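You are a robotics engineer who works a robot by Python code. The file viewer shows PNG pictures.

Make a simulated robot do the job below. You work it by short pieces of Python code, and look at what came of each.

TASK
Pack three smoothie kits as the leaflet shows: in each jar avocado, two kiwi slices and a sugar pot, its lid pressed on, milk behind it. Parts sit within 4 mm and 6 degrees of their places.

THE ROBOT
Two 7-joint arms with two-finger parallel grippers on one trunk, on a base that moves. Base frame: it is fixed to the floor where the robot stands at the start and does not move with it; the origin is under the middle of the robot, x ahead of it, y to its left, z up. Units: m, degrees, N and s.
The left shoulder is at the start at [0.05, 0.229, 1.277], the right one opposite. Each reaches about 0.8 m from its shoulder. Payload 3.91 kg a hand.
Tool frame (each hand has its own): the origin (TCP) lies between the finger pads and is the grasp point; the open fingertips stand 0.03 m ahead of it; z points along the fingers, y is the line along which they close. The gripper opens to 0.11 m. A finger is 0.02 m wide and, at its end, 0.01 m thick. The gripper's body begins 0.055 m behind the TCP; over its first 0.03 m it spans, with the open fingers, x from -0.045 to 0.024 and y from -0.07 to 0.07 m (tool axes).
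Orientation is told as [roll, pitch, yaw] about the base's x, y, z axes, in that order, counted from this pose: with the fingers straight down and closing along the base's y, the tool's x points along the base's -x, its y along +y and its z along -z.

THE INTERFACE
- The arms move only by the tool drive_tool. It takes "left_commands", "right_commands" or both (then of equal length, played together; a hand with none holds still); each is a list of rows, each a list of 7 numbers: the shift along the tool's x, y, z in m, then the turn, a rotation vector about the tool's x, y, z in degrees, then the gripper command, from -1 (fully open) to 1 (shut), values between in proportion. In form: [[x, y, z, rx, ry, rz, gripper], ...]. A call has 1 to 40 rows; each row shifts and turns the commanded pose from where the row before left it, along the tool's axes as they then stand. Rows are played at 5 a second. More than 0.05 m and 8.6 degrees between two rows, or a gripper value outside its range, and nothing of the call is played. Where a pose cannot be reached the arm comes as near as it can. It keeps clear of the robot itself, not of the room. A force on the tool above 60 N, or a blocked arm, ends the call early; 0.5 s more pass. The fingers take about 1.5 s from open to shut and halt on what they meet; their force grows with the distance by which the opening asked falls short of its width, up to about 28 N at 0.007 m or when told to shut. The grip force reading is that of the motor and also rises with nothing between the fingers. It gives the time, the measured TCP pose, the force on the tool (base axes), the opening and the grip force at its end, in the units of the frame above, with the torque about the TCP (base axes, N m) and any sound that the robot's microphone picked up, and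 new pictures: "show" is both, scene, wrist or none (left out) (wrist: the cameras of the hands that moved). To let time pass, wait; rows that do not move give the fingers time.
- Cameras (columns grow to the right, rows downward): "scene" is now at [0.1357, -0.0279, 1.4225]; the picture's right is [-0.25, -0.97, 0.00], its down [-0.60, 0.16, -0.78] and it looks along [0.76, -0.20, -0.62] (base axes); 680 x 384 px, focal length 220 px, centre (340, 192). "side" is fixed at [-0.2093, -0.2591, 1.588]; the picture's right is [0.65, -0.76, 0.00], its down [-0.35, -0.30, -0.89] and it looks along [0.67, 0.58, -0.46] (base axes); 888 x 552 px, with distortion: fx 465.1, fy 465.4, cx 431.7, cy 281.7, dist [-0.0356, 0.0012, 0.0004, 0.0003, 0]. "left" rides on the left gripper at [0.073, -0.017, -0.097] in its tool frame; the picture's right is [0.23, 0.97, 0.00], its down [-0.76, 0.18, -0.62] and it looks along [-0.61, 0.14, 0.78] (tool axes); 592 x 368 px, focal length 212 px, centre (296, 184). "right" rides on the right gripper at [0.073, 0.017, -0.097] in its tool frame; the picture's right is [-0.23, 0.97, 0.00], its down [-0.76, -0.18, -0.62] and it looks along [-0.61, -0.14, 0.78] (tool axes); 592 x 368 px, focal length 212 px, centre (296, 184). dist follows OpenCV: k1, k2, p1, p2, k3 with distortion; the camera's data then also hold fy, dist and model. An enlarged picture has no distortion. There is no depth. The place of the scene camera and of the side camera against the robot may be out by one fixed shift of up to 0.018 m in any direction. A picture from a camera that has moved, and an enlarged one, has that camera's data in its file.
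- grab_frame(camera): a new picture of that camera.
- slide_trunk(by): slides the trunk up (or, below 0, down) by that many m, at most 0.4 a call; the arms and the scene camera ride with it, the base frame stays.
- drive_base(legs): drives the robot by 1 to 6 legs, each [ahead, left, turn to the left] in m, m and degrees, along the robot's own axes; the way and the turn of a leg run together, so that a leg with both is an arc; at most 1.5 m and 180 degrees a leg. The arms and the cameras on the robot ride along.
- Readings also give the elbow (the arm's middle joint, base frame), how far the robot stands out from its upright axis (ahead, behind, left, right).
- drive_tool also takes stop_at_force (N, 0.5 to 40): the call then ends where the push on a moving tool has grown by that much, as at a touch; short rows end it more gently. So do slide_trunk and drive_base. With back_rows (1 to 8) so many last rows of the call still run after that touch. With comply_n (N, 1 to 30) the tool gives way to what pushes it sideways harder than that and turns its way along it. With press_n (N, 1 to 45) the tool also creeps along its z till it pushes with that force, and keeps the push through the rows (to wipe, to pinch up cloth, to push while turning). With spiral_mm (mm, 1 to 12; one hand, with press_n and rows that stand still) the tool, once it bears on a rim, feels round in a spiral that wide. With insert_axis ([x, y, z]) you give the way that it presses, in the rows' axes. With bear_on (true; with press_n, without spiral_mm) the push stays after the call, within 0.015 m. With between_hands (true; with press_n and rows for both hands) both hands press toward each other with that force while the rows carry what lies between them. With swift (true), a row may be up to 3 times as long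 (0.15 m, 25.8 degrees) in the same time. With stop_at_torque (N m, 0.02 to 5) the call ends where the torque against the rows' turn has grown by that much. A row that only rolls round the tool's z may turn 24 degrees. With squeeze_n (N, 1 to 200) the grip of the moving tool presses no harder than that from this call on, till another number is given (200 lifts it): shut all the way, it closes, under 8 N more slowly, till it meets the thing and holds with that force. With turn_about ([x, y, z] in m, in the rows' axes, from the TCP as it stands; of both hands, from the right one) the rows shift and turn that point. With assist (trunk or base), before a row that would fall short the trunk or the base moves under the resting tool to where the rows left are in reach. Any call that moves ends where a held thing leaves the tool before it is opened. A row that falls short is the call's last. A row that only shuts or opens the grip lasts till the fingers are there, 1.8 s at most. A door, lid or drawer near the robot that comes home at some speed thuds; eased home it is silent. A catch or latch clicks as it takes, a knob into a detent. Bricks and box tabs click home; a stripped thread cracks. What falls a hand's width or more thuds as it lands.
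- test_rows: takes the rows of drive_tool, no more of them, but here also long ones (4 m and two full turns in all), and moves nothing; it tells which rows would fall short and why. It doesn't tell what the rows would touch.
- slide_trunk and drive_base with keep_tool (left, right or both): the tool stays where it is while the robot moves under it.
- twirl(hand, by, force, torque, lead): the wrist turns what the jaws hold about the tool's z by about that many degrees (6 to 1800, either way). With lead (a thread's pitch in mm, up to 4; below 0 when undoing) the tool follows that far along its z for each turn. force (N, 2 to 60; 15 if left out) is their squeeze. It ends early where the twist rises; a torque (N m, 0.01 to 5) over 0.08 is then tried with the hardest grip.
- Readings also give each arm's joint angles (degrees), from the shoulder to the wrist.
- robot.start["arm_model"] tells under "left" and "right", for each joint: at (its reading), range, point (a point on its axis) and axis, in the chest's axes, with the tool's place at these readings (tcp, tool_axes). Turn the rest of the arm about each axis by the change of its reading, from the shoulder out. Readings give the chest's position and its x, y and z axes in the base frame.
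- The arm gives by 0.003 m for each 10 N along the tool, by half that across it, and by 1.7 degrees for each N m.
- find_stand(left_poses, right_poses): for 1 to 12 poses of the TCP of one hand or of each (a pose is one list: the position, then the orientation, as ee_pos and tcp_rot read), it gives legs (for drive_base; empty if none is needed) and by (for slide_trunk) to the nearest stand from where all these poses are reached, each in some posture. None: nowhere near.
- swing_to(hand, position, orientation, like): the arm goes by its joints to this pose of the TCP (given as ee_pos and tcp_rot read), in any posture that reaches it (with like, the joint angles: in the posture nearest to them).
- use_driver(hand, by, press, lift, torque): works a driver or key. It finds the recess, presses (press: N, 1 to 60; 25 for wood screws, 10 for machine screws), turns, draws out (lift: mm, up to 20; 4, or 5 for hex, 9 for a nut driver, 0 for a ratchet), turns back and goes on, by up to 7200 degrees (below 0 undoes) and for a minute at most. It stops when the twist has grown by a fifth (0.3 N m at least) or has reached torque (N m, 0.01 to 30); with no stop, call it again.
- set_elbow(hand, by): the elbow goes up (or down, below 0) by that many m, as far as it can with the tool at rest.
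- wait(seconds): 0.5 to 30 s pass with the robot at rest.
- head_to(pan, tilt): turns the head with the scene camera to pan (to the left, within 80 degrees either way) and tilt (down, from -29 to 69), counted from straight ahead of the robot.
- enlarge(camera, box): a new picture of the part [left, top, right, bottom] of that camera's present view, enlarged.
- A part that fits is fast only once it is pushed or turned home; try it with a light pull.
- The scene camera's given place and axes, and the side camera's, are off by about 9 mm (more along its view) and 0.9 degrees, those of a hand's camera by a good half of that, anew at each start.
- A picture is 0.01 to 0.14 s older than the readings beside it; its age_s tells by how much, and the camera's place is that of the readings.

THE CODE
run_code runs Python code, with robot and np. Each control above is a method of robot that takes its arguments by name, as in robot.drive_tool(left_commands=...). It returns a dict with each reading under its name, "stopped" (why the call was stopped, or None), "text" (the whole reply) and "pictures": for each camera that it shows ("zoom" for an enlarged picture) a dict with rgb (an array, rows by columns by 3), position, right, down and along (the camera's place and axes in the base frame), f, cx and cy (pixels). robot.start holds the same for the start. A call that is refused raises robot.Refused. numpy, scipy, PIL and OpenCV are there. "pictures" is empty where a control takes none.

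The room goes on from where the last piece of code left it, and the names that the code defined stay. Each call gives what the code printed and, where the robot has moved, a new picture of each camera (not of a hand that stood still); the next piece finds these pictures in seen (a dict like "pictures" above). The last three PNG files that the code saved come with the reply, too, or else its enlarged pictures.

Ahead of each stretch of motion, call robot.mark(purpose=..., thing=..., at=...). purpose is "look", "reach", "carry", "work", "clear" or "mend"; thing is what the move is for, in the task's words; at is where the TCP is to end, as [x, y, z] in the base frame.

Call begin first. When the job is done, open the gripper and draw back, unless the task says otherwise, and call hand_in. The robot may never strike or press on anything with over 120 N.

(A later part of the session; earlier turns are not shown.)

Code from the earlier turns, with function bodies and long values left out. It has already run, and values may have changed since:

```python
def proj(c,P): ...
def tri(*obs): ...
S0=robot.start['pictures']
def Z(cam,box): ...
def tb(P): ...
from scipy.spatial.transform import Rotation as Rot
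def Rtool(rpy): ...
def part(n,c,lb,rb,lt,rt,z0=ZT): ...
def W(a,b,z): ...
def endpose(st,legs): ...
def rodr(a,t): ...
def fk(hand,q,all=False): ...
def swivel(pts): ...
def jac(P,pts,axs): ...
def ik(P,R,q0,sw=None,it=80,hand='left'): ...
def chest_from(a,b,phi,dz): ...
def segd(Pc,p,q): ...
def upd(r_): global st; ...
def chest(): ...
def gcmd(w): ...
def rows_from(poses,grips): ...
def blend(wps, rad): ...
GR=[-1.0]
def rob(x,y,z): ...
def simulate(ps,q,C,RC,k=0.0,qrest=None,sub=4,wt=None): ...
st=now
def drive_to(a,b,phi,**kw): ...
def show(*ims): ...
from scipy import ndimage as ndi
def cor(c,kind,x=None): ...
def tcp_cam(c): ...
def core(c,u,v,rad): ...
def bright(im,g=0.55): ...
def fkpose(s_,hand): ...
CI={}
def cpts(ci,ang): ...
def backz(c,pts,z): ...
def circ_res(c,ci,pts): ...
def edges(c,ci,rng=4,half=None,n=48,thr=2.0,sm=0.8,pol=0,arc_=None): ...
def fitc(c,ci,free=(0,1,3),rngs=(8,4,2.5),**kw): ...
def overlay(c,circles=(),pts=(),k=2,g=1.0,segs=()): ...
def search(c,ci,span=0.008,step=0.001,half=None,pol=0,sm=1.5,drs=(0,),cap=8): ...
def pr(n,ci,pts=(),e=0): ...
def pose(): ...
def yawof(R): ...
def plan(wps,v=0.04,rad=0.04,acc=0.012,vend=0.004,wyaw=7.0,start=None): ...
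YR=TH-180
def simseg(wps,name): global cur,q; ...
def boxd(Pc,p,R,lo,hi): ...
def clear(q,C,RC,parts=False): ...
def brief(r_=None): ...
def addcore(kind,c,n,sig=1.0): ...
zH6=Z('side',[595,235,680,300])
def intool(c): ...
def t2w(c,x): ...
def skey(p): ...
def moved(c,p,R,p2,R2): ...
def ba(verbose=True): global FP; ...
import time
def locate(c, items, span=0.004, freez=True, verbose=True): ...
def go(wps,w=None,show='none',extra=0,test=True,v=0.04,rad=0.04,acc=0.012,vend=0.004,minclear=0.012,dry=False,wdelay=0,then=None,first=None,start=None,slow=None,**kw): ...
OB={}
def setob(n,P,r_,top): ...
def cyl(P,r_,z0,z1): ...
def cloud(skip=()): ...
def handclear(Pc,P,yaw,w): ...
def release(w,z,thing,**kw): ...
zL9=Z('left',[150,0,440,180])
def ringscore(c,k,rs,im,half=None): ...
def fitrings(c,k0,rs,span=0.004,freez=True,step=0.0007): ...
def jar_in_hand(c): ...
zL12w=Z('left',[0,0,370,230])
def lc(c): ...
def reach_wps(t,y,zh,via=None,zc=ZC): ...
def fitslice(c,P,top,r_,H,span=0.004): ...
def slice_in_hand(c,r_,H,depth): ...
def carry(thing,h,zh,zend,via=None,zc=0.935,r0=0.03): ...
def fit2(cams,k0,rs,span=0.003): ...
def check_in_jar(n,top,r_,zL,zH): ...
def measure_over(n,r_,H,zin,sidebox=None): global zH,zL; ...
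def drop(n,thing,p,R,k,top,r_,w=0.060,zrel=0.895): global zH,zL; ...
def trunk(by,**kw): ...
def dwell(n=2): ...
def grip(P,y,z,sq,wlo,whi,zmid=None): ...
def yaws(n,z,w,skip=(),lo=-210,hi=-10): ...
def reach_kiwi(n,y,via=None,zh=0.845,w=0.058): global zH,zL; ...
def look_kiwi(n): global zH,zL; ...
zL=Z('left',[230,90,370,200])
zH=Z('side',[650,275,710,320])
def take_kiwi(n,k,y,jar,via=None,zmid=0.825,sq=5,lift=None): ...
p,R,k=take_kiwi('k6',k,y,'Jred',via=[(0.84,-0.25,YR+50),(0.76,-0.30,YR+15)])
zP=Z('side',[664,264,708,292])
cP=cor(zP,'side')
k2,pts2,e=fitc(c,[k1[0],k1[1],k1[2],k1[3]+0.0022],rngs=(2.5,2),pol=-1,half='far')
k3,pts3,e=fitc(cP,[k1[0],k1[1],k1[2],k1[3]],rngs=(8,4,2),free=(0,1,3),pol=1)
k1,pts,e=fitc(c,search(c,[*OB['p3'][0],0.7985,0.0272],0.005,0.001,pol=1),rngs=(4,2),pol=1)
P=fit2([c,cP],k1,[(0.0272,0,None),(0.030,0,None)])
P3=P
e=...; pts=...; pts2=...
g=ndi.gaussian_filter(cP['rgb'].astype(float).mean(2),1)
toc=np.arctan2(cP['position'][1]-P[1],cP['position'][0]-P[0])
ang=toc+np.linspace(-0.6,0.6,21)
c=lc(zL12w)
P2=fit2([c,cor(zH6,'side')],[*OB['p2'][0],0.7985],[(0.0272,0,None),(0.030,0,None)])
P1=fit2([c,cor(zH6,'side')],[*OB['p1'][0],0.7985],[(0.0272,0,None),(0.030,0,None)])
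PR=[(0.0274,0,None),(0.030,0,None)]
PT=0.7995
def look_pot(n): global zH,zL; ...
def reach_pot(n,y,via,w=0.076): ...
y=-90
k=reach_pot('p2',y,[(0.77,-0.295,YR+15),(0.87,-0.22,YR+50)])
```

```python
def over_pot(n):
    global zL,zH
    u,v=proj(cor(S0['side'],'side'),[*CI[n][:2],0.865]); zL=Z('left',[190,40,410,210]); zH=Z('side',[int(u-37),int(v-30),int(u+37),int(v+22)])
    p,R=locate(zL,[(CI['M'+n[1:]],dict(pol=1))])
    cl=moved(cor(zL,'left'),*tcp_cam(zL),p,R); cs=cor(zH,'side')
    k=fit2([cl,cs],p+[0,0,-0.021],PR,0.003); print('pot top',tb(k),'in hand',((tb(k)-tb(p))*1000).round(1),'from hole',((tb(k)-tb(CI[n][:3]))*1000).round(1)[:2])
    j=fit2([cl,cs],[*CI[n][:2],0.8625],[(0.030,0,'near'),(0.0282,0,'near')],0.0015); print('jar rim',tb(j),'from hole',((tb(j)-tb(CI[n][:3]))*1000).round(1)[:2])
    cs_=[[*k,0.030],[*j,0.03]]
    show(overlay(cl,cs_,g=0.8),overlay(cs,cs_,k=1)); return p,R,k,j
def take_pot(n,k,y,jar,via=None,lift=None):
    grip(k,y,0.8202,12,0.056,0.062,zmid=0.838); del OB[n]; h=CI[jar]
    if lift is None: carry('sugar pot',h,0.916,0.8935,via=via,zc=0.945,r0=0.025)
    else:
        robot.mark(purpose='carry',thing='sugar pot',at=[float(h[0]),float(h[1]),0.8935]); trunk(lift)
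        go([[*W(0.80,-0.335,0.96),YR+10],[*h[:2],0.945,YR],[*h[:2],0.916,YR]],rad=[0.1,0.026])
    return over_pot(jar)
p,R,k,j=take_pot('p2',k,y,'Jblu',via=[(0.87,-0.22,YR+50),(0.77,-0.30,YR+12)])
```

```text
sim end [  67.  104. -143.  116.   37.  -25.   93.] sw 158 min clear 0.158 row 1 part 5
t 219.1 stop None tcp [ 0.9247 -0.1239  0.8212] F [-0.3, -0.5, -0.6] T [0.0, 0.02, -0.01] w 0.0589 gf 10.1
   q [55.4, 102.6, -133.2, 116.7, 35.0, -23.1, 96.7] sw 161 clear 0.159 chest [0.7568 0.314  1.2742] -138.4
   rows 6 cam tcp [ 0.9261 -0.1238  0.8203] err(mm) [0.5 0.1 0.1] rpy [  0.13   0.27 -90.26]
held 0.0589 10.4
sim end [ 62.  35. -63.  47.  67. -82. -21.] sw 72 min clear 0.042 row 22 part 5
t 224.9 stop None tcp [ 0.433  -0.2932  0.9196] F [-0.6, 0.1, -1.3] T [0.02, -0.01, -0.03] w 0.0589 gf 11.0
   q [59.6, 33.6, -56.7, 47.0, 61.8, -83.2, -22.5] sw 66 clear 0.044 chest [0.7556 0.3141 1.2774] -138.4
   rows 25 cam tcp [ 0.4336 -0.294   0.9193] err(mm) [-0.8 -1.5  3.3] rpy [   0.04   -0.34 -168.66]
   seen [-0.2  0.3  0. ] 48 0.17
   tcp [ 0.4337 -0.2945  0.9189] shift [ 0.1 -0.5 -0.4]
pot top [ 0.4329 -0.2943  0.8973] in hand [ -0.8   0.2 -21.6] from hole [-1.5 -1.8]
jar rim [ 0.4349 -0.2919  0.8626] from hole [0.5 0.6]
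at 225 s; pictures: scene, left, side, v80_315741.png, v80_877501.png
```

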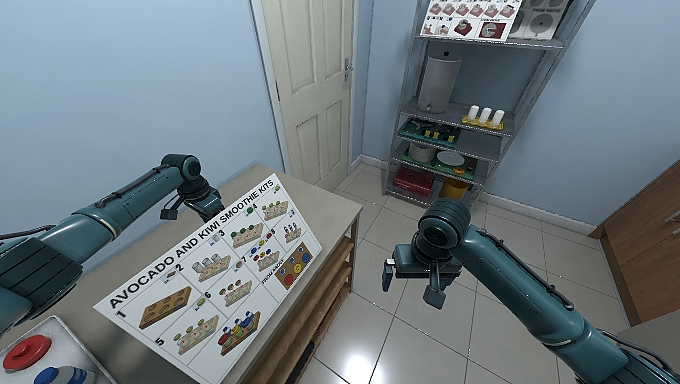

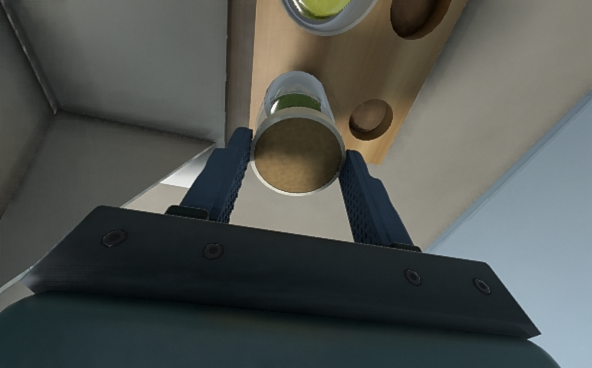

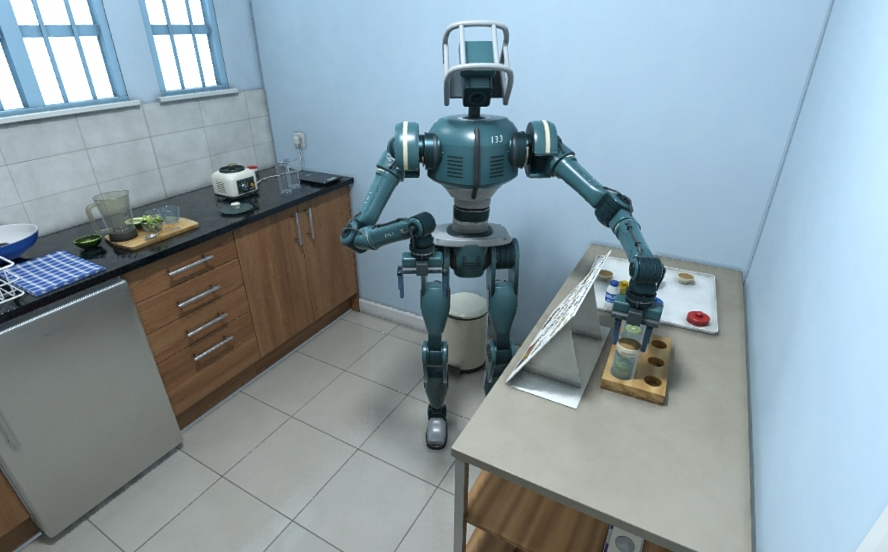

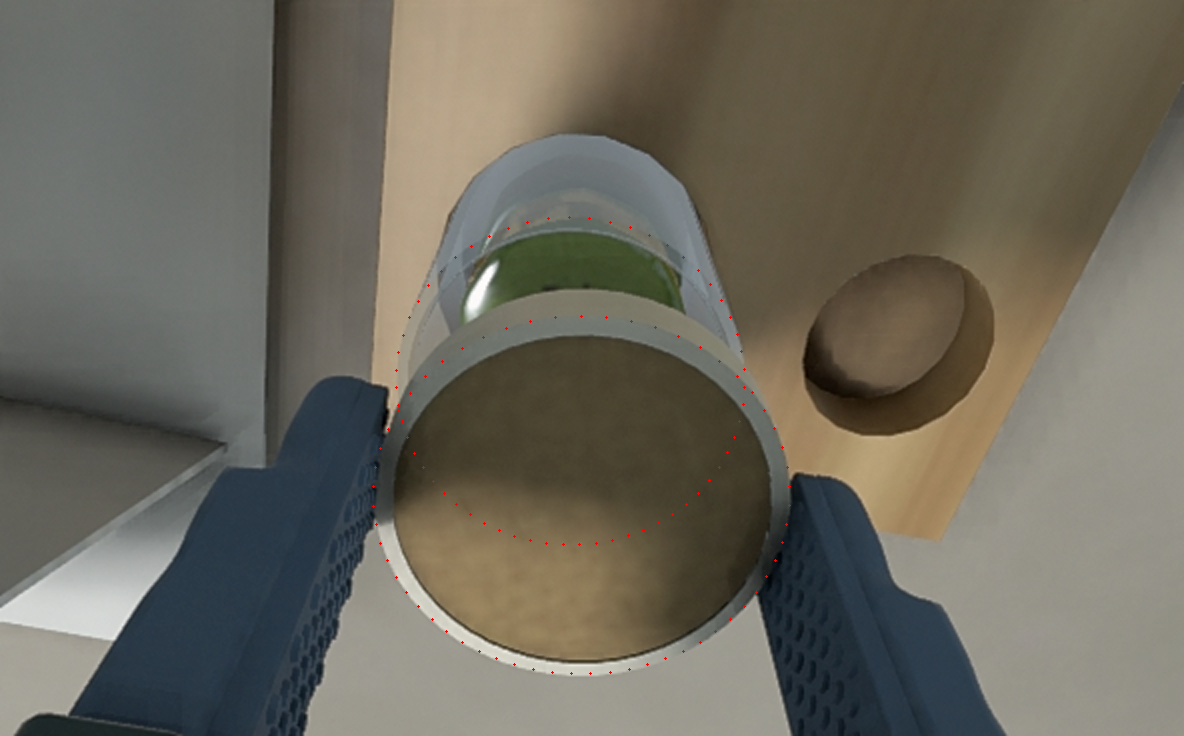

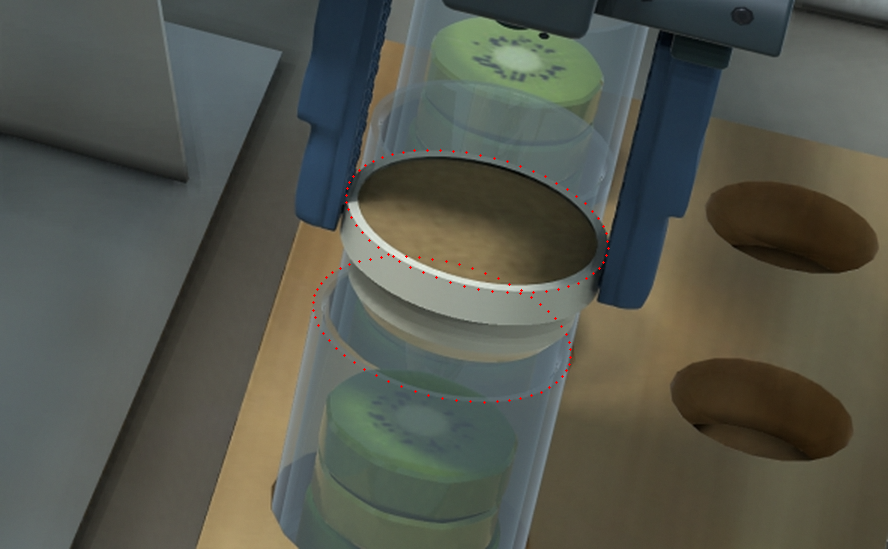

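```python
JRIM={}
def seat_pot(n,p,R,k,j):
    global zL,zH
    JRIM[n]=j; kin=R.T@(k-p); off=Rtool([0,0,YR])@kin; tgt=j[:2]-off[:2]; zs=j[2]+0.010-off[2]
    go([[*tgt,min(p[2]-0.004,zs+0.016),YR]],start=(p,R),v=0.005,acc=0.005,vend=0.005,slow=(zs-0.002,0.003),stop_at_force=3)
    u,v=proj(cor(S0['side'],'side'),[*CI[n][:2],0.855]); zL=Z('left',[190,40,410,210]); zH=Z('side',[int(u-37),int(v-28),int(u+37),int(v+24)])
    p,R=locate(zL,[(CI['M'+n[1:]],dict(pol=1))],verbose=False); cl=moved(cor(zL,'left'),*tcp_cam(zL),p,R); cs=cor(zH,'side')
    k=fit2([cl,cs],[*j[:2],j[2]+0.010],PR,0.003); print('pot top',tb(k),'from jar rim',((tb(k)-tb(j))*1000).round(1))
    show(overlay(cs,[[*k,0.03]],k=1)); return k
k=seat_pot('Jblu',p,R,k,j)
```

```text
sim end [ 58.  32. -57.  43.  61. -80. -24.] sw 67 min clear 0.045 row 8 part 1
t 227.5 stop stopped in row 9 (left hand): the force on the tool changed by as much as was asked; the commanded pose now lies on the row's line, as far along as the tool got tcp [ 0.4365 -0.2924  0.8941] F [0.0, -0.2, 0.5] T [-0.03, -0.01, -0.01] w 0.0589 gf 10.2
   q [58.0, 31.9, -56.8, 43.6, 61.2, -80.6, -23.9] sw 66 clear 0.045 chest [0.7558 0.3143 1.2774] -138.4
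   >> stopped in row 9 (left hand): the force on the tool changed by as much as was asked; the commanded pose now lies on the row's line, as far along as the tool got
   rows 9 cam tcp [ 0.4361 -0.2929  0.8942] err(mm) [ 0.5 -0.8  2. ] rpy [  -0.16   -0.01 -168.76]
pot top [ 0.4356 -0.2918  0.8724] from jar rim [0.7 0.1 9.8]
at 228 s; pictures: scene, left, side, v81_714033.png
```

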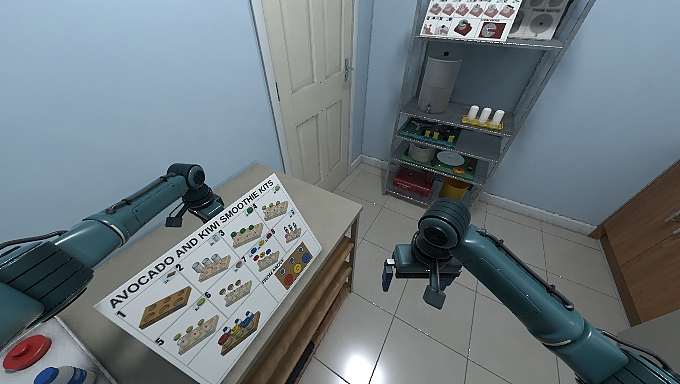

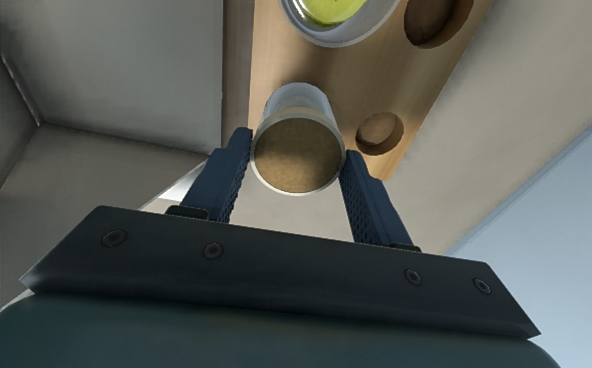

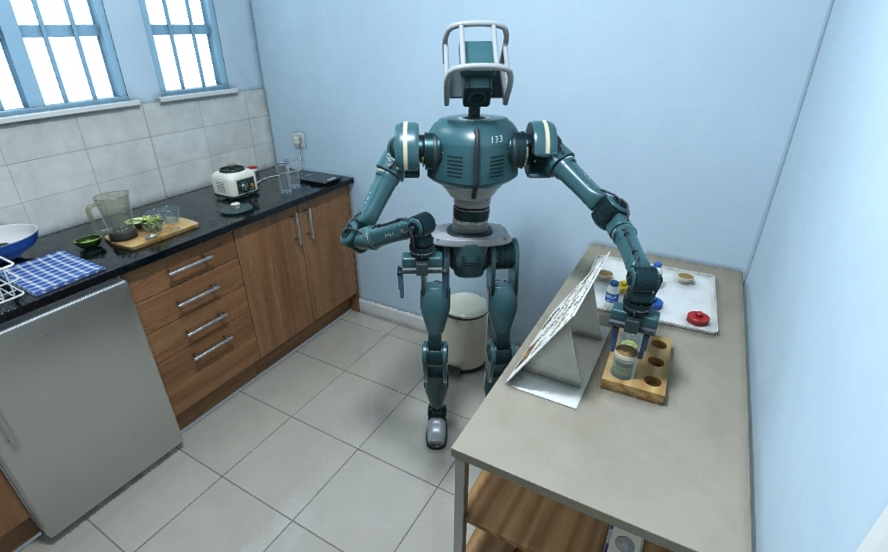

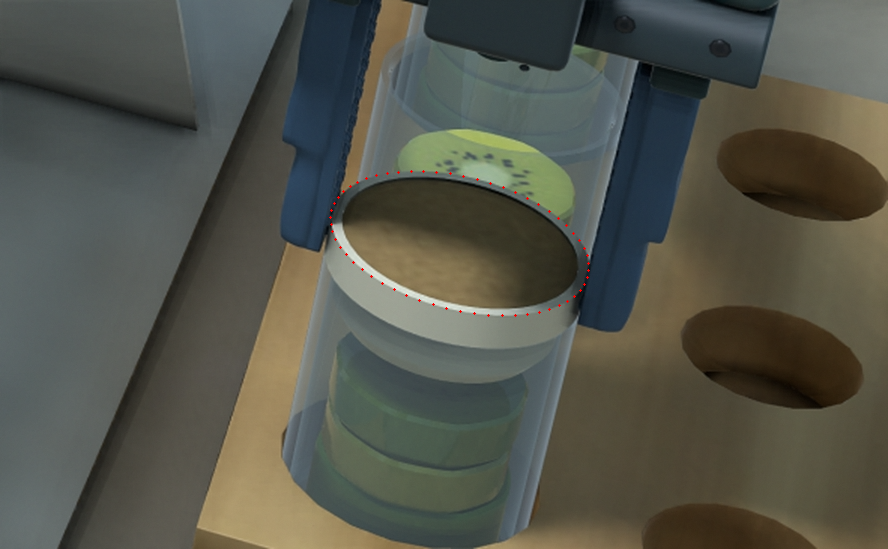

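```python
release(0.076,0.928,'sugar pot')
y=-100; k=reach_pot('p1',y,[(0.78,-0.30,YR+10),(0.93,-0.22,YR+45)])
zH=Z('side',[590,315,670,385]); show(zH['rgb'])
```

```text
released 0.076 [-0.9, 0.1, -0.4] None []
sim end [   6.  105. -107.  111.  116.   12.    7.] sw -167 min clear 0.043 row 1 part 5
t 233.1 stop None tcp [ 1.029  -0.1272  0.8557] F [0.3, -1.0, -0.1] T [-0.02, 0.0, 0.0] w 0.076 gf 0.0
   q [-2.1, 104.7, -100.9, 111.4, 116.5, 14.2, 8.8] sw -164 clear 0.261 chest [0.7558 0.3142 1.2772] -138.4
   rows 23 cam tcp [ 1.0303 -0.1269  0.8532] err(mm) [-0.2  2.5 -1.8] rpy [  0.16  -0.2  -99.78]
pot [ 1.0292 -0.1296  0.7995] shift [-1.3 -0.2  0. ] free z [ 1.0292 -0.1302  0.7982]
at 233 s; pictures: scene, left, side, v83_69462.png, v83_809251.png
```

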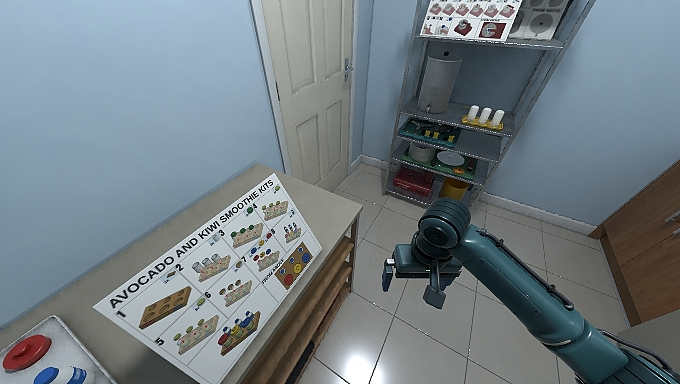

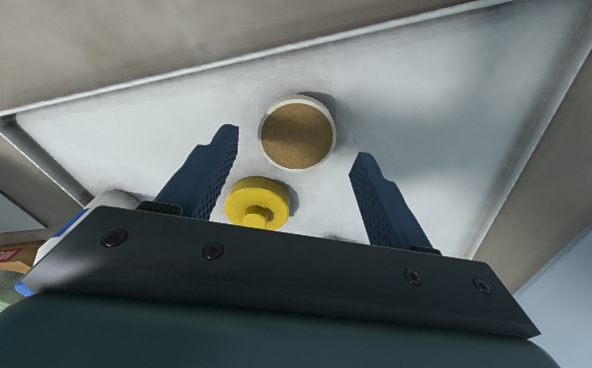

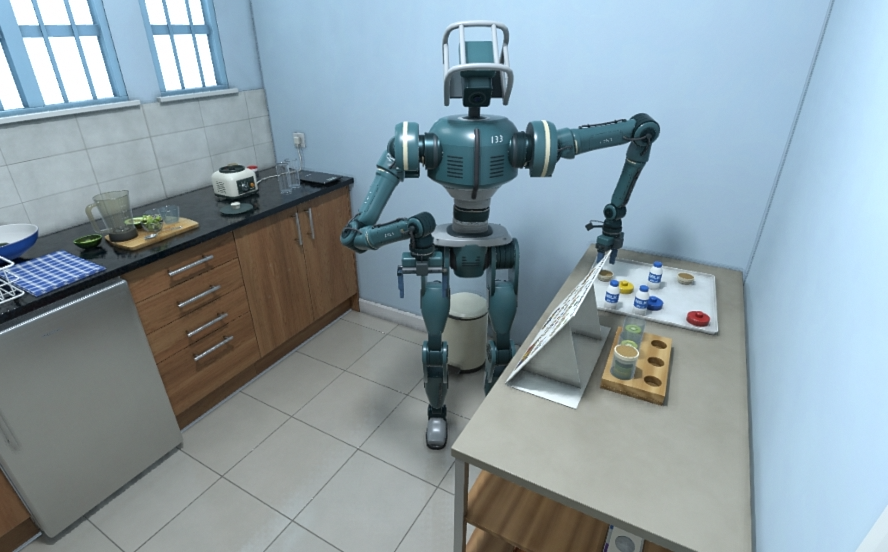

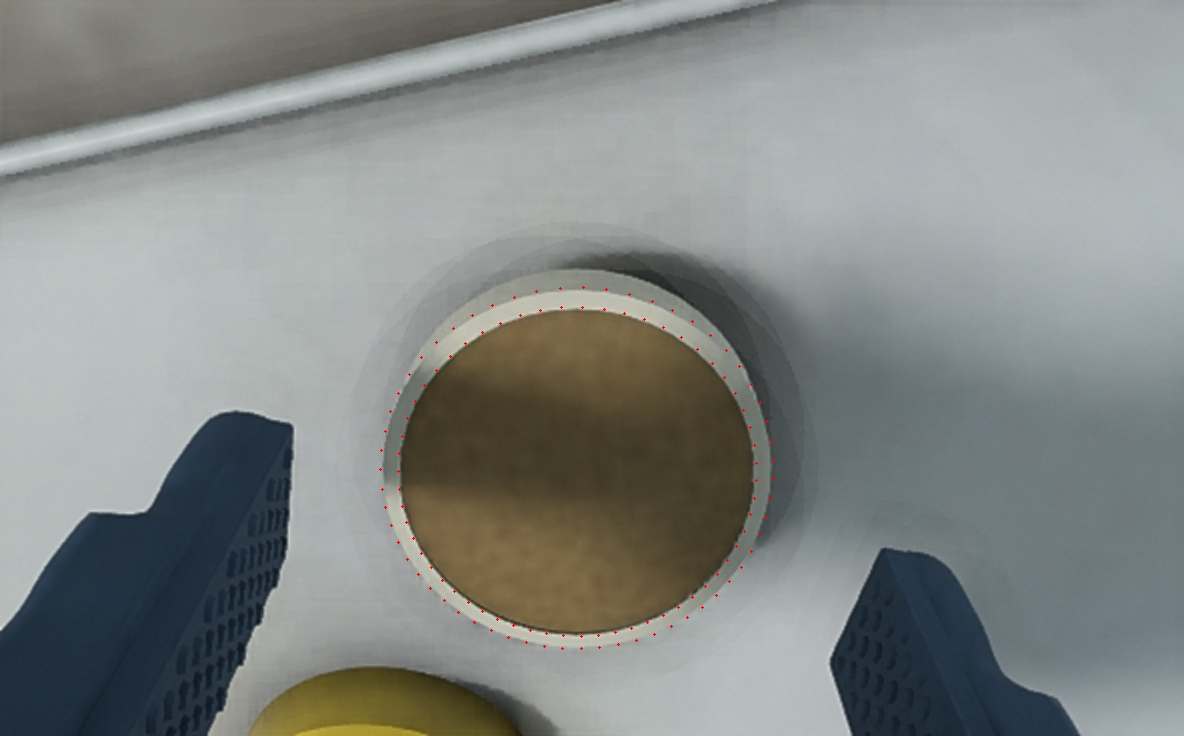

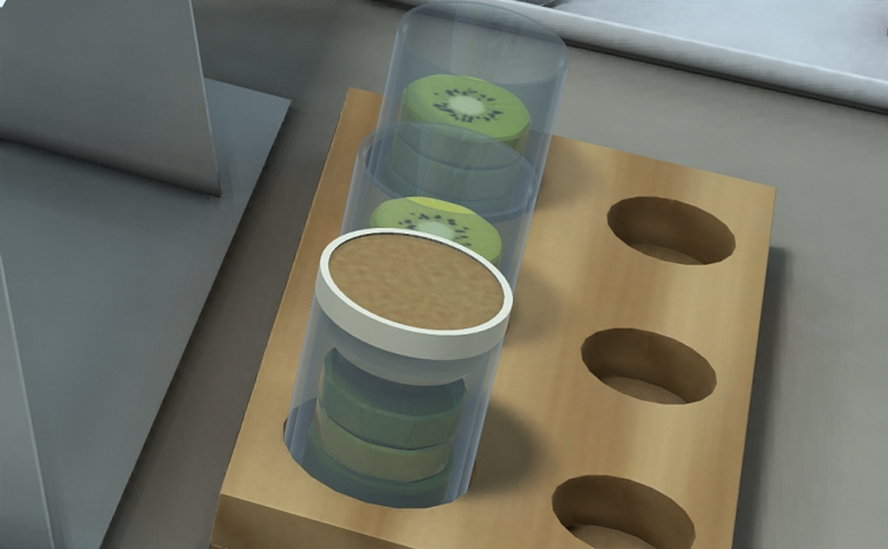

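```python
C,RC=chest(); p,R=pose(); h=CI['Jyel']; rng=np.random.default_rng(0)
for via in ([(0.93,-0.22,YR+45),(0.78,-0.30,YR+10)],[(1.0,-0.27,YR+50),(0.78,-0.32,YR+10)],[(0.88,-0.2,YR+50),(0.77,-0.30,YR+12)]):
  for trial in range(3):
    q0=np.array(st['left_joint angles'])
    if trial: q0,_=ik(RC.T@(p-C),RC.T@R,q0,swivel(fk('left',q0,True)[2])+(-6,6)[trial-1])
    ps=plan([[*k[:2],0.8202,y]],start=[*p,y])+plan([[*k[:2],0.945,y]]+[[*W(a,b,0.945),yy] for a,b,yy in via]+[[*h[:2],0.945,YR],[*h[:2],0.894,YR]],rad=[0.025,0.1,0.1,0.026],start=[*k[:2],0.8202,y])
    Q=simulate(ps,q0,C,RC,sub=3)
    print(via[0],q0.round(),'->',Q[-1].round(),'sw %.0f'%swivel(fk('left',Q[-1],True)[2]),'clear %.3f'%min(clear(x,C,RC) for x in Q),'maxdq %.0f'%np.abs(np.diff(Q,axis=0)).max())
print(Q.round().astype(int)[::2])
```

```text
(0.93, -0.22, -123.69999999999999) [  -2.  105. -101.  111.  116.   14.    9.] -> [-66. 147.   9.  72. -29.  34. 146.] sw 158 clear 0.044 maxdq 18
(0.93, -0.22, -123.69999999999999) [  15.  106. -114.  111.  125.   10.   -3.] -> [ 38.  45. -37.  70.  55. -88. -21.] sw 61 clear 0.028 maxdq 14
(0.93, -0.22, -123.69999999999999) [-22. 104. -85. 111. 113.  19.  16.] -> [-66. 147.   9.  72. -29.  34. 146.] sw 158 clear 0.044 maxdq 13
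(1.0, -0.27, -118.69999999999999) [  -2.  105. -101.  111.  116.   14.    9.] -> [-66. 147.   9.  72. -29.  34. 146.] sw 158 clear 0.054 maxdq 23
(1.0, -0.27, -118.69999999999999) [  15.  106. -114.  111.  125.   10.   -3.] -> [ 48.  51. -58.  70.  67. -79. -16.] sw 78 clear 0.040 maxdq 10
(1.0, -0.27, -118.69999999999999) [-22. 104. -85. 111. 113.  19.  16.] -> [-66. 147.   9.  72. -29.  34. 146.] sw 158 clear 0.054 maxdq 15
(0.88, -0.2, -118.69999999999999) [  -2.  105. -101.  111.  116.   14.    9.] -> [ 39.  46. -39.  70.  56. -87. -20.] sw 63 clear 0.031 maxdq 18
(0.88, -0.2, -118.69999999999999) [  15.  106. -114.  111.  125.   10.   -3.] -> [-66. 147.  10.  73. 147. -35. -32.] sw 157 clear 0.041 maxdq 15
(0.88, -0.2, -118.69999999999999) [-22. 104. -85. 111. 113.  19.  16.] -> [-66. 147.   9.  72. -29.  34. 146.] sw 158 clear 0.044 maxdq 16
[[-22 103 -85 110 113  18  16]
 [-22  99 -83 106 116  17  13]
 [-22 101 -84 107 115  17  14]
 [-20 111 -88 116 104  19  25]
 [-20 124 -87 123  92  17  35]
 [-19 126 -72 124  93   4  34]
 [-42 136 -51 120  74  12  58]
 [-53 146 -44 113  65  20  65]
 [-58 147 -38 104  52  24  74]
 [-59 147 -28  97  31  24  93]
 [-61 147 -16  90   7  26 119]
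 [-66 147  -1  79 -17  34 139]
 [-66 147   8  73 -28  35 146]
 [-66 147   9  72 -29  34 146]]
at 233 s; pictures: none, as the robot has not moved
```

```python
q0=np.array(st['left_joint angles'])
def swingsim(qa,Pb,yb,sw,seed):
    qb,e=ik(RC.T@(Pb-C),RC.T@Rtool([0,0,yb]),seed,sw); out=[]
    for s_ in np.linspace(0,1,21):
        q=qa+(qb-qa)*s_; P,R_=fk('left',q); P=C+RC@P; R_=RC@R_
        out.append([*tb(P),np.degrees(np.arccos(-R_[2,2])),clear(q,C,RC)])
    out=np.array(out); return qb,out
for zl in (0.945,):
    ps=plan([[*k[:2],0.8202,y]],start=[*p,y])+plan([[*k[:2],zl,y]],start=[*k[:2],0.8202,y]); qa=simulate(ps,q0,C,RC,sub=3)[-1]; print('lifted',qa.round())
    for tgt,yb,sws in (((0.526,-0.29,0.95),YR,(90,105,120)),((0.80,-0.30,0.95),YR+10,(110,125,140)),((0.93,-0.22,0.95),YR+45,(130,145,155))):
        for sw in sws:
            qb,out=swingsim(qa,W(*tgt),yb,sw,[60,90,-100,90,90,-50,-20])
            print(tgt,sw,qb.round(),'tilt %.1f'%out[:,3].max(),'zmin %.3f zmax %.3f'%(out[:,2].min(),out[:,2].max()),'clear %.3f'%out[:,4].min(),'mid',out[10,:3])
```

```text
lifted [   2.  123. -104.  122.   81.   10.   40.]
code85:7: RuntimeWarning: invalid value encountered in arccos
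  out.append([*tb(P),np.degrees(np.arccos(-R_[2,2])),clear(q,C,RC)])
(0.526, -0.29, 0.95) 90 [ 66.  58. -79.  76.  80. -78. -12.] tilt nan zmin 0.819 zmax 0.950 clear 0.029 mid [ 0.8228 -0.2335  0.8191]
(0.526, -0.29, 0.95) 105 [  83.   57. -106.   76.   91.  -68.  -11.] tilt nan zmin 0.805 zmax 0.950 clear 0.009 mid [ 0.8365 -0.2091  0.8061]
(0.526, -0.29, 0.95) 120 [  97.   53. -129.   76.  104.  -59.  -12.] tilt nan zmin 0.788 zmax 0.950 clear 0.000 mid [ 0.8392 -0.1781  0.7903]
(0.8, -0.3, 0.95) 110 [  81.  102. -108.  102.   86.  -63.  -20.] tilt nan zmin 0.890 zmax 0.950 clear 0.088 mid [ 0.9323 -0.2098  0.8897]
(0.8, -0.3, 0.95) 125 [ 26. 103. -64. 102.  95. -51. -20.] tilt nan zmin 0.905 zmax 0.950 clear 0.088 mid [ 0.9271 -0.2278  0.905 ]
(0.8, -0.3, 0.95) 140 [ -7. 110. -42. 102. 107. -39. -23.] tilt nan zmin 0.919 zmax 0.950 clear 0.088 mid [ 0.9318 -0.2402  0.9188]
(0.93, -0.22, 0.95) 130 [  59.  124. -106.  116.   87.  -45.    6.] tilt nan zmin 0.933 zmax 0.950 clear 0.169 mid [ 0.9831 -0.1826  0.9329]
(0.93, -0.22, 0.95) 145 [ 37. 122. -95. 116.  95. -32.   5.] tilt nan zmin 0.933 zmax 0.950 clear 0.169 mid [ 0.9838 -0.1809  0.9334]
(0.93, -0.22, 0.95) 155 [ 21. 121. -87. 116. 103. -24.   2.] tilt nan zmin 0.936 zmax 0.950 clear 0.169 mid [ 0.9858 -0.1821  0.9359]
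at 233 s; pictures: none, as the robot has not moved
```

```python
def swingsim(qa,Pb,yb,sw,seed):
    qb,e=ik(RC.T@(Pb-C),RC.T@Rtool([0,0,yb]),seed,sw); out=[]
    for s_ in np.linspace(0,1,21):
        q=qa+(qb-qa)*s_; P,R_=fk('left',q); P=C+RC@P; R_=RC@R_
        out.append([*tb(P),np.degrees(np.arccos(np.clip(-R_[2,2],-1,1))),clear(q,C,RC)])
    return qb,np.array(out)
Pv=W(0.93,-0.22,0.962); yv=YR+45
qb,out=swingsim(qa,Pv,yv,135,[60,90,-100,90,90,-50,-20]); print(qb.round(),'tilt',out[:,3].max(),'zmin',out[:,2].min())
Q=simulate(plan([[*W(0.78,-0.30,0.95),YR+10],[*h[:2],0.945,YR],[*h[:2],0.894,YR]],rad=[0.1,0.026],start=[*Pv,yv]),qb,C,RC,sub=2); print(Q[-1].round(),swivel(fk('left',Q[-1],True)[2]),min(clear(x,C,RC) for x in Q))
assert out[:,3].max()<12 and 75<swivel(fk('left',Q[-1],True)[2])<120
grip(k,y,0.8197,12,0.056,0.062,zmid=0.838); del OB['p1']
robot.mark(purpose='carry',thing='sugar pot',at=[float(h[0]),float(h[1]),0.8935])
p,R=pose(); go([[*p[:2],0.955,y]],vend=0.012)
qb,out=swingsim(np.array(st['left_joint angles']),Pv,yv,135,[60,90,-100,90,90,-50,-20]); print(qb.round(),'tilt',out[:,3].max(),'zmin',out[:,2].min())
assert out[:,3].max()<12 and out[:,2].min()>0.935
r=upd(robot.swing_to(hand='left',position=[*map(float,Pv)],orientation=[0,0,float(yv)],like=[*map(float,qb)])); brief()
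assert st['left_grip_width']>0.056
go([[*W(0.78,-0.30,0.95),YR+10],[*h[:2],0.945,YR],[*h[:2],0.916,YR]],rad=[0.1,0.026])
p,R,k,j=over_pot('Jyel')
```

```text
[  50.  125. -100.  118.   92.  -41.    5.] tilt 2.5768252057169447 zmin 0.9366
[ 60.  54. -79.  70.  78. -72. -14.] 91.37060698347176 0.04003137646604879
sim end [  -2.   98. -100.  105.  119.   14.    7.] sw -164 min clear 0.261 row 1 part 5
t 235.6 stop None tcp [ 1.0298 -0.1292  0.8226] F [-0.2, -0.4, 0.0] T [-0.02, 0.01, 0.02] w 0.0584 gf 10.5
   q [-2.7, 98.6, -99.7, 105.7, 117.9, 13.9, 8.7] sw -163 clear 0.262 chest [0.7558 0.3142 1.2772] -138.4
   rows 6 cam tcp [ 1.0304 -0.1284  0.8199] err(mm) [1.2 1.2 0.2] rpy [ -0.18   0.1  -99.69]
held 0.0584 11.0
sim end [  -2.  125. -103.  123.   78.   12.   43.] sw -167 min clear 0.262 row 1 part 5
t 238.0 stop None tcp [ 1.0282 -0.1284  0.9575] F [-0.5, 0.0, -0.7] T [-0.01, -0.02, -0.03] w 0.0584 gf 10.7
   q [-2.2, 124.7, -102.0, 123.4, 80.2, 12.1, 41.5] sw -167 clear 0.261 chest [0.7558 0.3142 1.2778] -138.4
   rows 7 cam tcp [ 1.0284 -0.1291  0.9554] err(mm) [-2.  -0.7  0.4] rpy [   0.16    0.05 -100.16]
[  50.  125. -100.  118.   92.  -41.    5.] tilt 2.965049204331946 zmin 0.9425
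Traceback (most recent call last):
  File "code86", line 17, in <module>
    r=upd(robot.swing_to(hand='left',position=[*map(float,Pv)],orientation=[0,0,float(yv)],like=[*map(float,qb)])); brief()
          ~~~~~~~~~~~~~~^^^^^^^^^^^^^^^^^^^^^^^^^^^^^^^^^^^^^^^^^^^^^^^^^^^^^^^^^^^^^^^^^^^^^^^^^^^^^^^^^^^^^^^^^
Refused: it found no way there; nothing moved
at 238 s; pictures: scene, left, side
```

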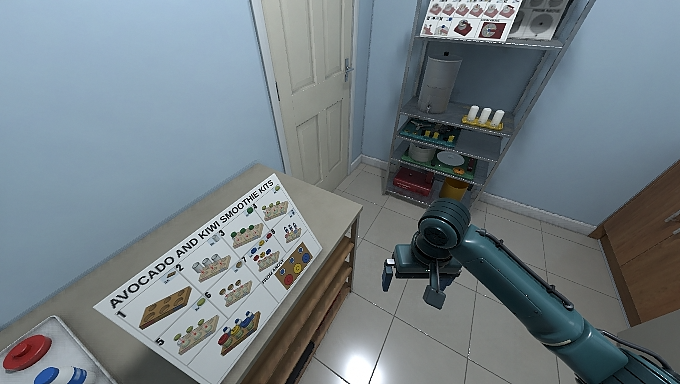

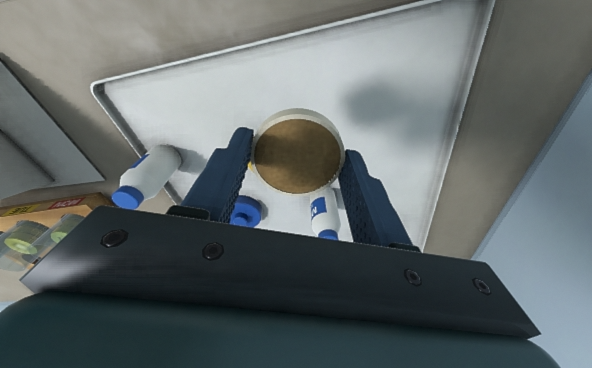

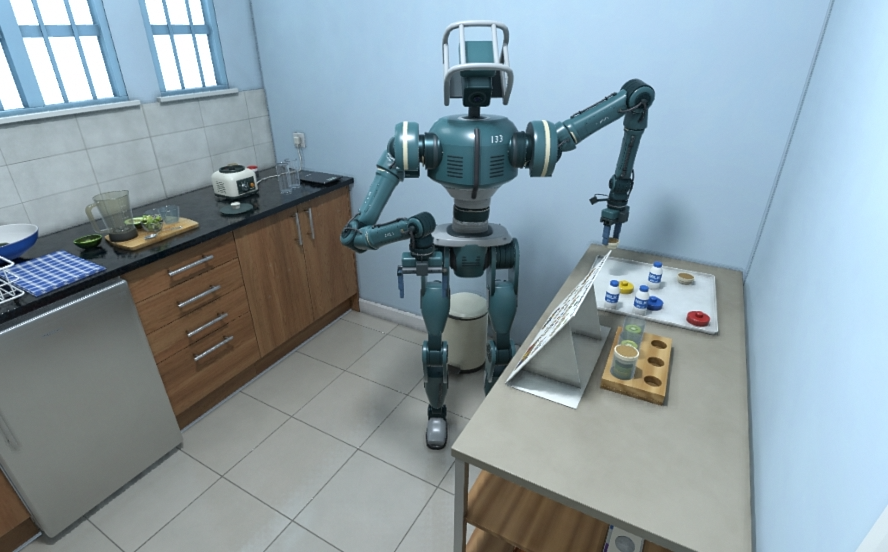

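```python
p,R=pose(); q0=np.array(st['left_joint angles'])
for via in ([(0.93,-0.22,YR+45),(0.78,-0.30,YR+10)],[(0.88,-0.2,YR+50),(0.77,-0.30,YR+12)],[(0.92,-0.13,YR+60),(0.82,-0.24,YR+25),(0.75,-0.3,YR+5)],[(1.05,-0.30,YR+50),(0.80,-0.36,YR+10)]):
    wps=[[*W(a,b,0.95),yy] for a,b,yy in via]+[[*h[:2],0.945,YR],[*h[:2],0.916,YR]]
    try: print(via); go(wps,rad=[0.1]*len(via)+[0.026],dry=True)
    except RuntimeError as e: print(e)
    res=[]
    for d in (-6,-3,3,6):
        qq,_=ik(RC.T@(p-C),RC.T@R,q0,swivel(fk('left',q0,True)[2])+d); Q=simulate(plan(wps,rad=[0.1]*len(via)+[0.026],start=[*p,y]),qq,C,RC,sub=2); res.append((d,int(Q[-1][0]),int(swivel(fk('left',Q[-1],True)[2])),round(min(clear(x,C,RC) for x in Q),3)))
    print('   ',res)
for sw in (-167,180,170,160,150,140,130):
    qq,e=ik(RC.T@(p-C),RC.T@R,q0,sw); print(sw,qq.round(),round(e,4),tb(C+RC@fk('left',qq,True)[2][3]))
```

```text
[(0.93, -0.22, -123.69999999999999), (0.78, -0.3, -158.7)]
sim end [-66. 147.   7.  74. -27.  36. 145.] sw 160 min clear 0.045 row 12 part 5
TEST: left hand would fall short: row 17, 18, 19 (row 17: joint 1, 2 at its end (1 is at the shoulder); short by 0.014 m and 0.0 degrees; another posture of the arm reaches the last pose; with assist the robot looks for a place from which the rows are in reach)
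not reachable
    [(-6, -66, 160, np.float64(0.045)), (-3, -66, 160, np.float64(0.045)), (3, -66, 160, np.float64(0.045)), (6, -66, 160, np.float64(0.045))]
[(0.88, -0.2, -118.69999999999999), (0.77, -0.3, -156.7)]
sim end [-66. 147.   7.  74. -27.  36. 145.] sw 160 min clear 0.044 row 12 part 5
TEST: left hand would fall short: row 17, 18, 19 (row 17: joint 1, 2 at its end (1 is at the shoulder); short by 0.014 m and 0.0 degrees; another posture of the arm reaches the last pose; with assist the robot looks for a place from which the rows are in reach)
not reachable
    [(-6, -66, 160, np.float64(0.044)), (-3, -66, 160, np.float64(0.044)), (3, -66, 160, np.float64(0.044)), (6, -66, 160, np.float64(0.044))]
[(0.92, -0.13, -108.69999999999999), (0.82, -0.24, -143.7), (0.75, -0.3, -163.7)]
sim end [-66. 144.  15.  74. 139. -39. -26.] sw 151 min clear 0.041 row 15 part 5
    [(-6, 41, 65, np.float64(0.04)), (-3, 47, 73, np.float64(0.04)), (3, -66, 151, np.float64(0.041)), (6, -66, 150, np.float64(0.042))]
[(1.05, -0.3, -118.69999999999999), (0.8, -0.36, -158.7)]
sim end [-66. 147.   7.  74. -27.  36. 145.] sw 160 min clear 0.060 row 18 part 5
    [(-6, -66, 160, np.float64(0.06)), (-3, -66, 160, np.float64(0.06)), (3, -66, 160, np.float64(0.06)), (6, -66, 160, np.float64(0.06))]
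-167 [  -2.  125. -102.  123.   79.   12.   43.] 0.0 [ 0.9591 -0.14    1.4378]
180 [  16.  128. -110.  123.   -2.    3.  118.] 0.0 [ 1.0039 -0.1028  1.4438]
170 [  29.  131. -115.  123.  -74.   10.  172.] 0.075 [ 1.0358 -0.0716  1.4403]
160 [  40.  135. -118.  123.  -85.   18.  172.] 0.1094 [ 1.065  -0.0386  1.4296]
150 [  50.  139. -120.  123.  -91.   27.  172.] 0.1137 [ 1.09   -0.0054  1.4122]
140 [  60.  144. -121.  123.  -95.   36.  172.] 0.1097 [1.1103 0.0273 1.3885]
130 [  69.  147. -121.  123.  -98.   45.  172.] 0.1083 [1.1247 0.0516 1.3579]
at 238 s; pictures: scene, side
```

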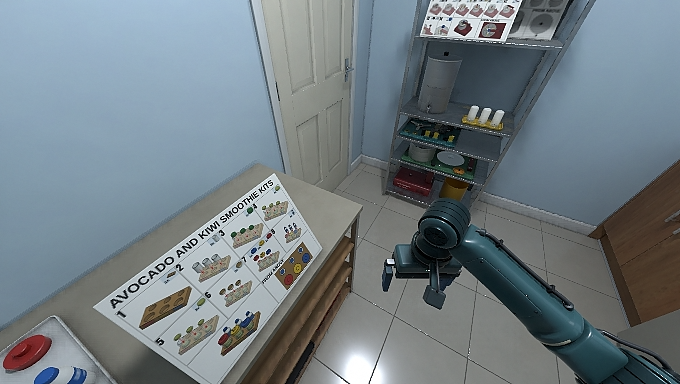

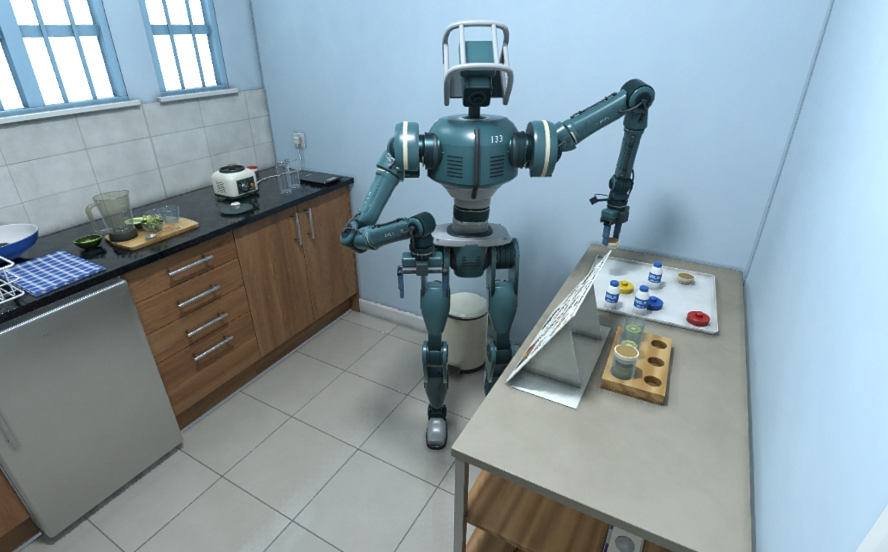

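```python
Q0=[ik(RC.T@(p-C),RC.T@R,q0,swivel(fk('left',q0,True)[2])+d)[0] for d in (-4,4)]+[q0]
out=[]
for a1,b1,z1,y1 in [(a,b,z,yy) for a in (0.90,0.85) for b in (-0.08,-0.12,-0.16) for z in (0.935,0.96) for yy in (-100,-125,-150)]:
    wps=[[*W(a1,b1,z1),y1],[*W(0.79,-0.29,0.945),YR+10],[*h[:2],0.945,YR],[*h[:2],0.894,YR]]
    ps=plan(wps,rad=[0.07,0.06,0.026],start=[*p,y]); res=[]
    for qq in Q0:
        Q=simulate(ps,qq,C,RC,sub=2); res.append((int(Q[-1][0]),int(swivel(fk('left',Q[-1],True)[2])),int(np.abs(np.diff(Q,axis=0)).max())))
    if all(r_[0]>0 for r_ in res): print((a1,b1,z1,y1),res,'clear %.3f'%min(clear(x,C,RC) for x in Q),Q[-1].round())
```

```text
at 238 s; pictures: none, as the robot has not moved
```

```python
def rows_for(wps,rad,start=None):
    p_,R_=pose() if start is None else start; ps=plan(wps,rad=rad,start=[*p_,yawof(R_)]); rows=[]
    for P,Rn in ps:
        rows.append([*map(float,R_.T@(P-p_)),*map(float,np.degrees(Rot.from_matrix(R_.T@Rn).as_rotvec())),GR[0]]); p_,R_=P,Rn
    return rows,ps
Q0=[q0]+[ik(RC.T@(p-C),RC.T@R,q0,swivel(fk('left',q0,True)[2])+d)[0] for d in (-2.5,2.5)]
rng=np.random.default_rng(1); good=[]; t0=time.time(); n=0
while time.time()-t0<45:
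    a1,b1,z1,y1=rng.uniform(0.86,1.02),rng.uniform(-0.26,-0.06),rng.uniform(0.93,0.99),rng.uniform(-170,-70); n+=1
    wps=[[*W(a1,b1,z1),y1],[*W(0.79,-0.29,0.945),YR+10],[*h[:2],0.945,YR]]
    ps=plan(wps,rad=[0.07,0.06],start=[*p,y]); res=[]
    for qq in Q0:
        Q=simulate(ps,qq,C,RC,sub=2); res.append((int(Q[-1][0]),int(swivel(fk('left',Q[-1],True)[2])),int(np.abs(np.diff(Q,axis=0)).max())))
        if res[-1][0]<0: break
    if res[0][0]>0: good.append(((round(a1,3),round(b1,3),round(z1,3),round(y1)),res))
print(n)
for g in sorted(good,key=lambda g:-sum(r_[0]>0 for r_ in g[1]))[:25]: print(g)
```

```text
342
((0.873, -0.197, 0.945, -95), [(42, 62, 12), (39, 58, 17), (41, 62, 12)])
((0.866, -0.154, 0.958, -164), [(43, 65, 9), (38, 55, 26), (-66, 148, 15)])
((0.901, -0.107, 0.972, -157), [(46, 69, 13), (42, 63, 11), (-66, 150, 15)])
((0.872, -0.162, 0.943, -157), [(46, 69, 10), (40, 60, 14), (-66, 148, 14)])
((0.89, -0.182, 0.944, -86), [(46, 69, 13), (45, 68, 10), (-66, 143, 22)])
((0.879, -0.188, 0.936, -110), [(46, 70, 13), (43, 65, 9), (-66, 144, 18)])
((0.904, -0.15, 0.963, -120), [(46, 69, 13), (43, 64, 10), (-66, 144, 17)])
((0.892, -0.165, 0.953, -109), [(45, 68, 13), (45, 67, 10), (-66, 144, 18)])
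((0.909, -0.157, 0.946, -131), [(49, 73, 19), (42, 63, 11), (-66, 145, 19)])
((0.895, -0.161, 0.936, -119), [(47, 70, 15), (48, 72, 11), (-66, 146, 19)])
((0.881, -0.163, 0.951, -116), [(46, 70, 13), (45, 68, 10), (-66, 145, 18)])
((0.934, -0.122, 0.982, -131), [(44, 66, 13), (38, 56, 24), (-66, 144, 17)])
((0.892, -0.148, 0.978, -105), [(44, 67, 13), (44, 66, 10), (-66, 144, 17)])
((0.885, -0.172, 0.955, -87), [(49, 74, 21), (46, 69, 11), (-66, 144, 18)])
((0.926, -0.156, 0.953, -122), [(45, 67, 12), (40, 59, 16), (-66, 143, 21)])
((0.866, -0.157, 0.964, -109), [(49, 73, 18), (46, 70, 11), (-66, 145, 18)])
((0.949, -0.123, 0.977, -116), [(43, 65, 11), (41, 61, 13), (-66, 143, 25)])
((0.881, -0.179, 0.942, -144), [(43, 64, 10), (-66, 143, 29)])
((0.863, -0.161, 0.988, -141), [(39, 57, 19), (-66, 161, 16)])
((0.919, -0.165, 0.938, -148), [(42, 64, 11), (-66, 161, 25)])
((0.967, -0.091, 0.986, -168), [(39, 56, 22), (-66, 161, 18)])
((0.967, -0.121, 0.94, -168), [(43, 65, 11), (-66, 161, 22)])
((0.939, -0.156, 0.959, -116), [(39, 58, 16), (-66, 161, 15)])
((0.92, -0.135, 0.96, -166), [(41, 61, 13), (-66, 161, 23)])
((1.008, -0.127, 0.94, -126), [(46, 69, 9), (-66, 161, 20)])
at 238 s; pictures: none, as the robot has not moved
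```

```python
hb=CI['Jblu']; S_=pose()
for v_ in [(0.873,-0.197,0.945,-95),(0.879,-0.188,0.94,-110),(0.892,-0.165,0.953,-109),(0.881,-0.163,0.951,-116),(0.904,-0.15,0.963,-120),(0.895,-0.161,0.94,-119),(0.866,-0.157,0.964,-109),(0.92,-0.13,0.95,-109),(0.93,-0.22,0.95,-124)]:
    rows,ps=rows_for([[*W(*v_[:3]),v_[3]],[*W(0.79,-0.29,0.945),YR+10],[*h[:2],0.945,YR],[*W(0.5,-0.2,0.93),YR]],[0.07,0.06,0.02],S_)
    print(v_,len(rows),robot.test_rows(left_commands=rows)['text'][:170])
```

```text
(0.873, -0.197, 0.945, -95) 24 every row is in reach
(0.879, -0.188, 0.94, -110) 23 every row is in reach
(0.892, -0.165, 0.953, -109) 23 every row is in reach
(0.881, -0.163, 0.951, -116) 22 every row is in reach
(0.904, -0.15, 0.963, -120) 21 every row is in reach
(0.895, -0.161, 0.94, -119) 22 every row is in reach
(0.866, -0.157, 0.964, -109) 23 every row is in reach
(0.92, -0.13, 0.95, -109) 22 every row is in reach
(0.93, -0.22, 0.95, -124) 21 left hand would fall short: row 17, 19 (row 17: joint 1, 2 at its end (1 is at the shoulder); short by 0.011 m and 0.0 degrees; another posture of the arm reaches the las
at 238 s; pictures: scene, side
```

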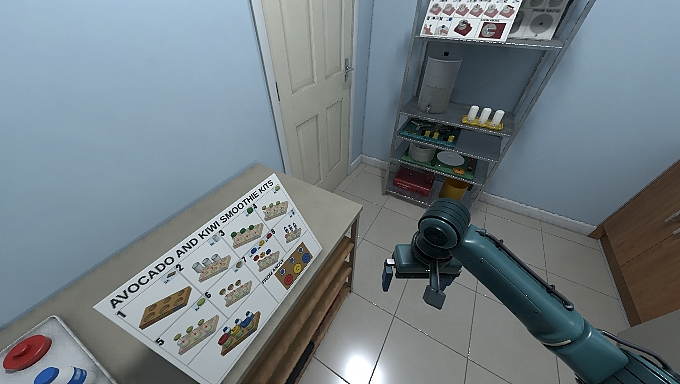

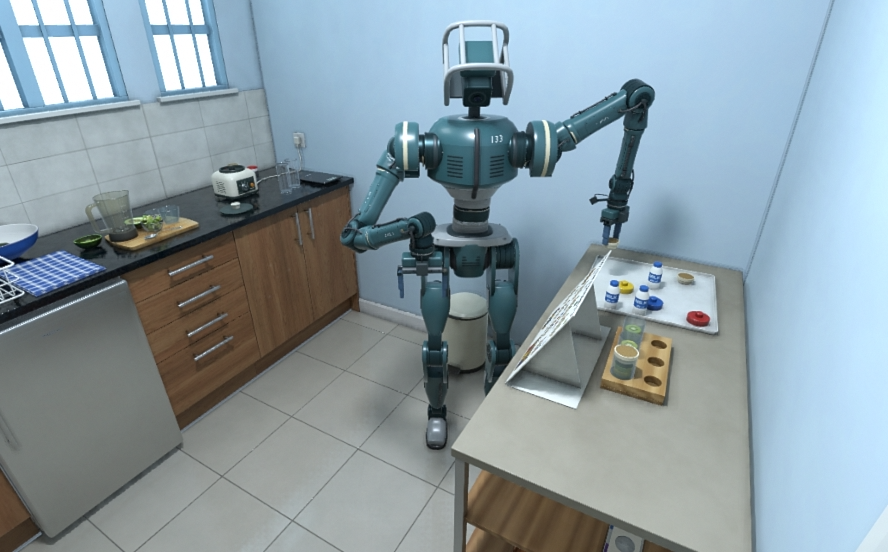

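```python
robot.mark(purpose='carry',thing='sugar pot',at=[float(h[0]),float(h[1]),0.8935])
r=go([[*W(0.883,-0.172,0.95),-110],[*W(0.79,-0.29,0.947),YR+10]],rad=0.07,vend=0.012)
```

```text
sim end [ 15. 103. -55. 104.  95. -49. -16.] sw 127 min clear 0.073 row 10 part 5
t 240.9 stop None tcp [ 0.7899 -0.2874  0.9499] F [-0.7, 0.0, -0.3] T [0.01, -0.02, 0.0] w 0.0583 gf 10.7
   q [17.3, 103.3, -57.1, 104.5, 94.5, -49.3, -15.7] sw 127 clear 0.072 chest [0.7557 0.314  1.2772] -138.4
   rows 13 cam tcp [ 0.7893 -0.288   0.9478] err(mm) [-0.7  2.   0.8] rpy [  -0.08    0.09 -158.57]
at 241 s; pictures: scene, left, side
```

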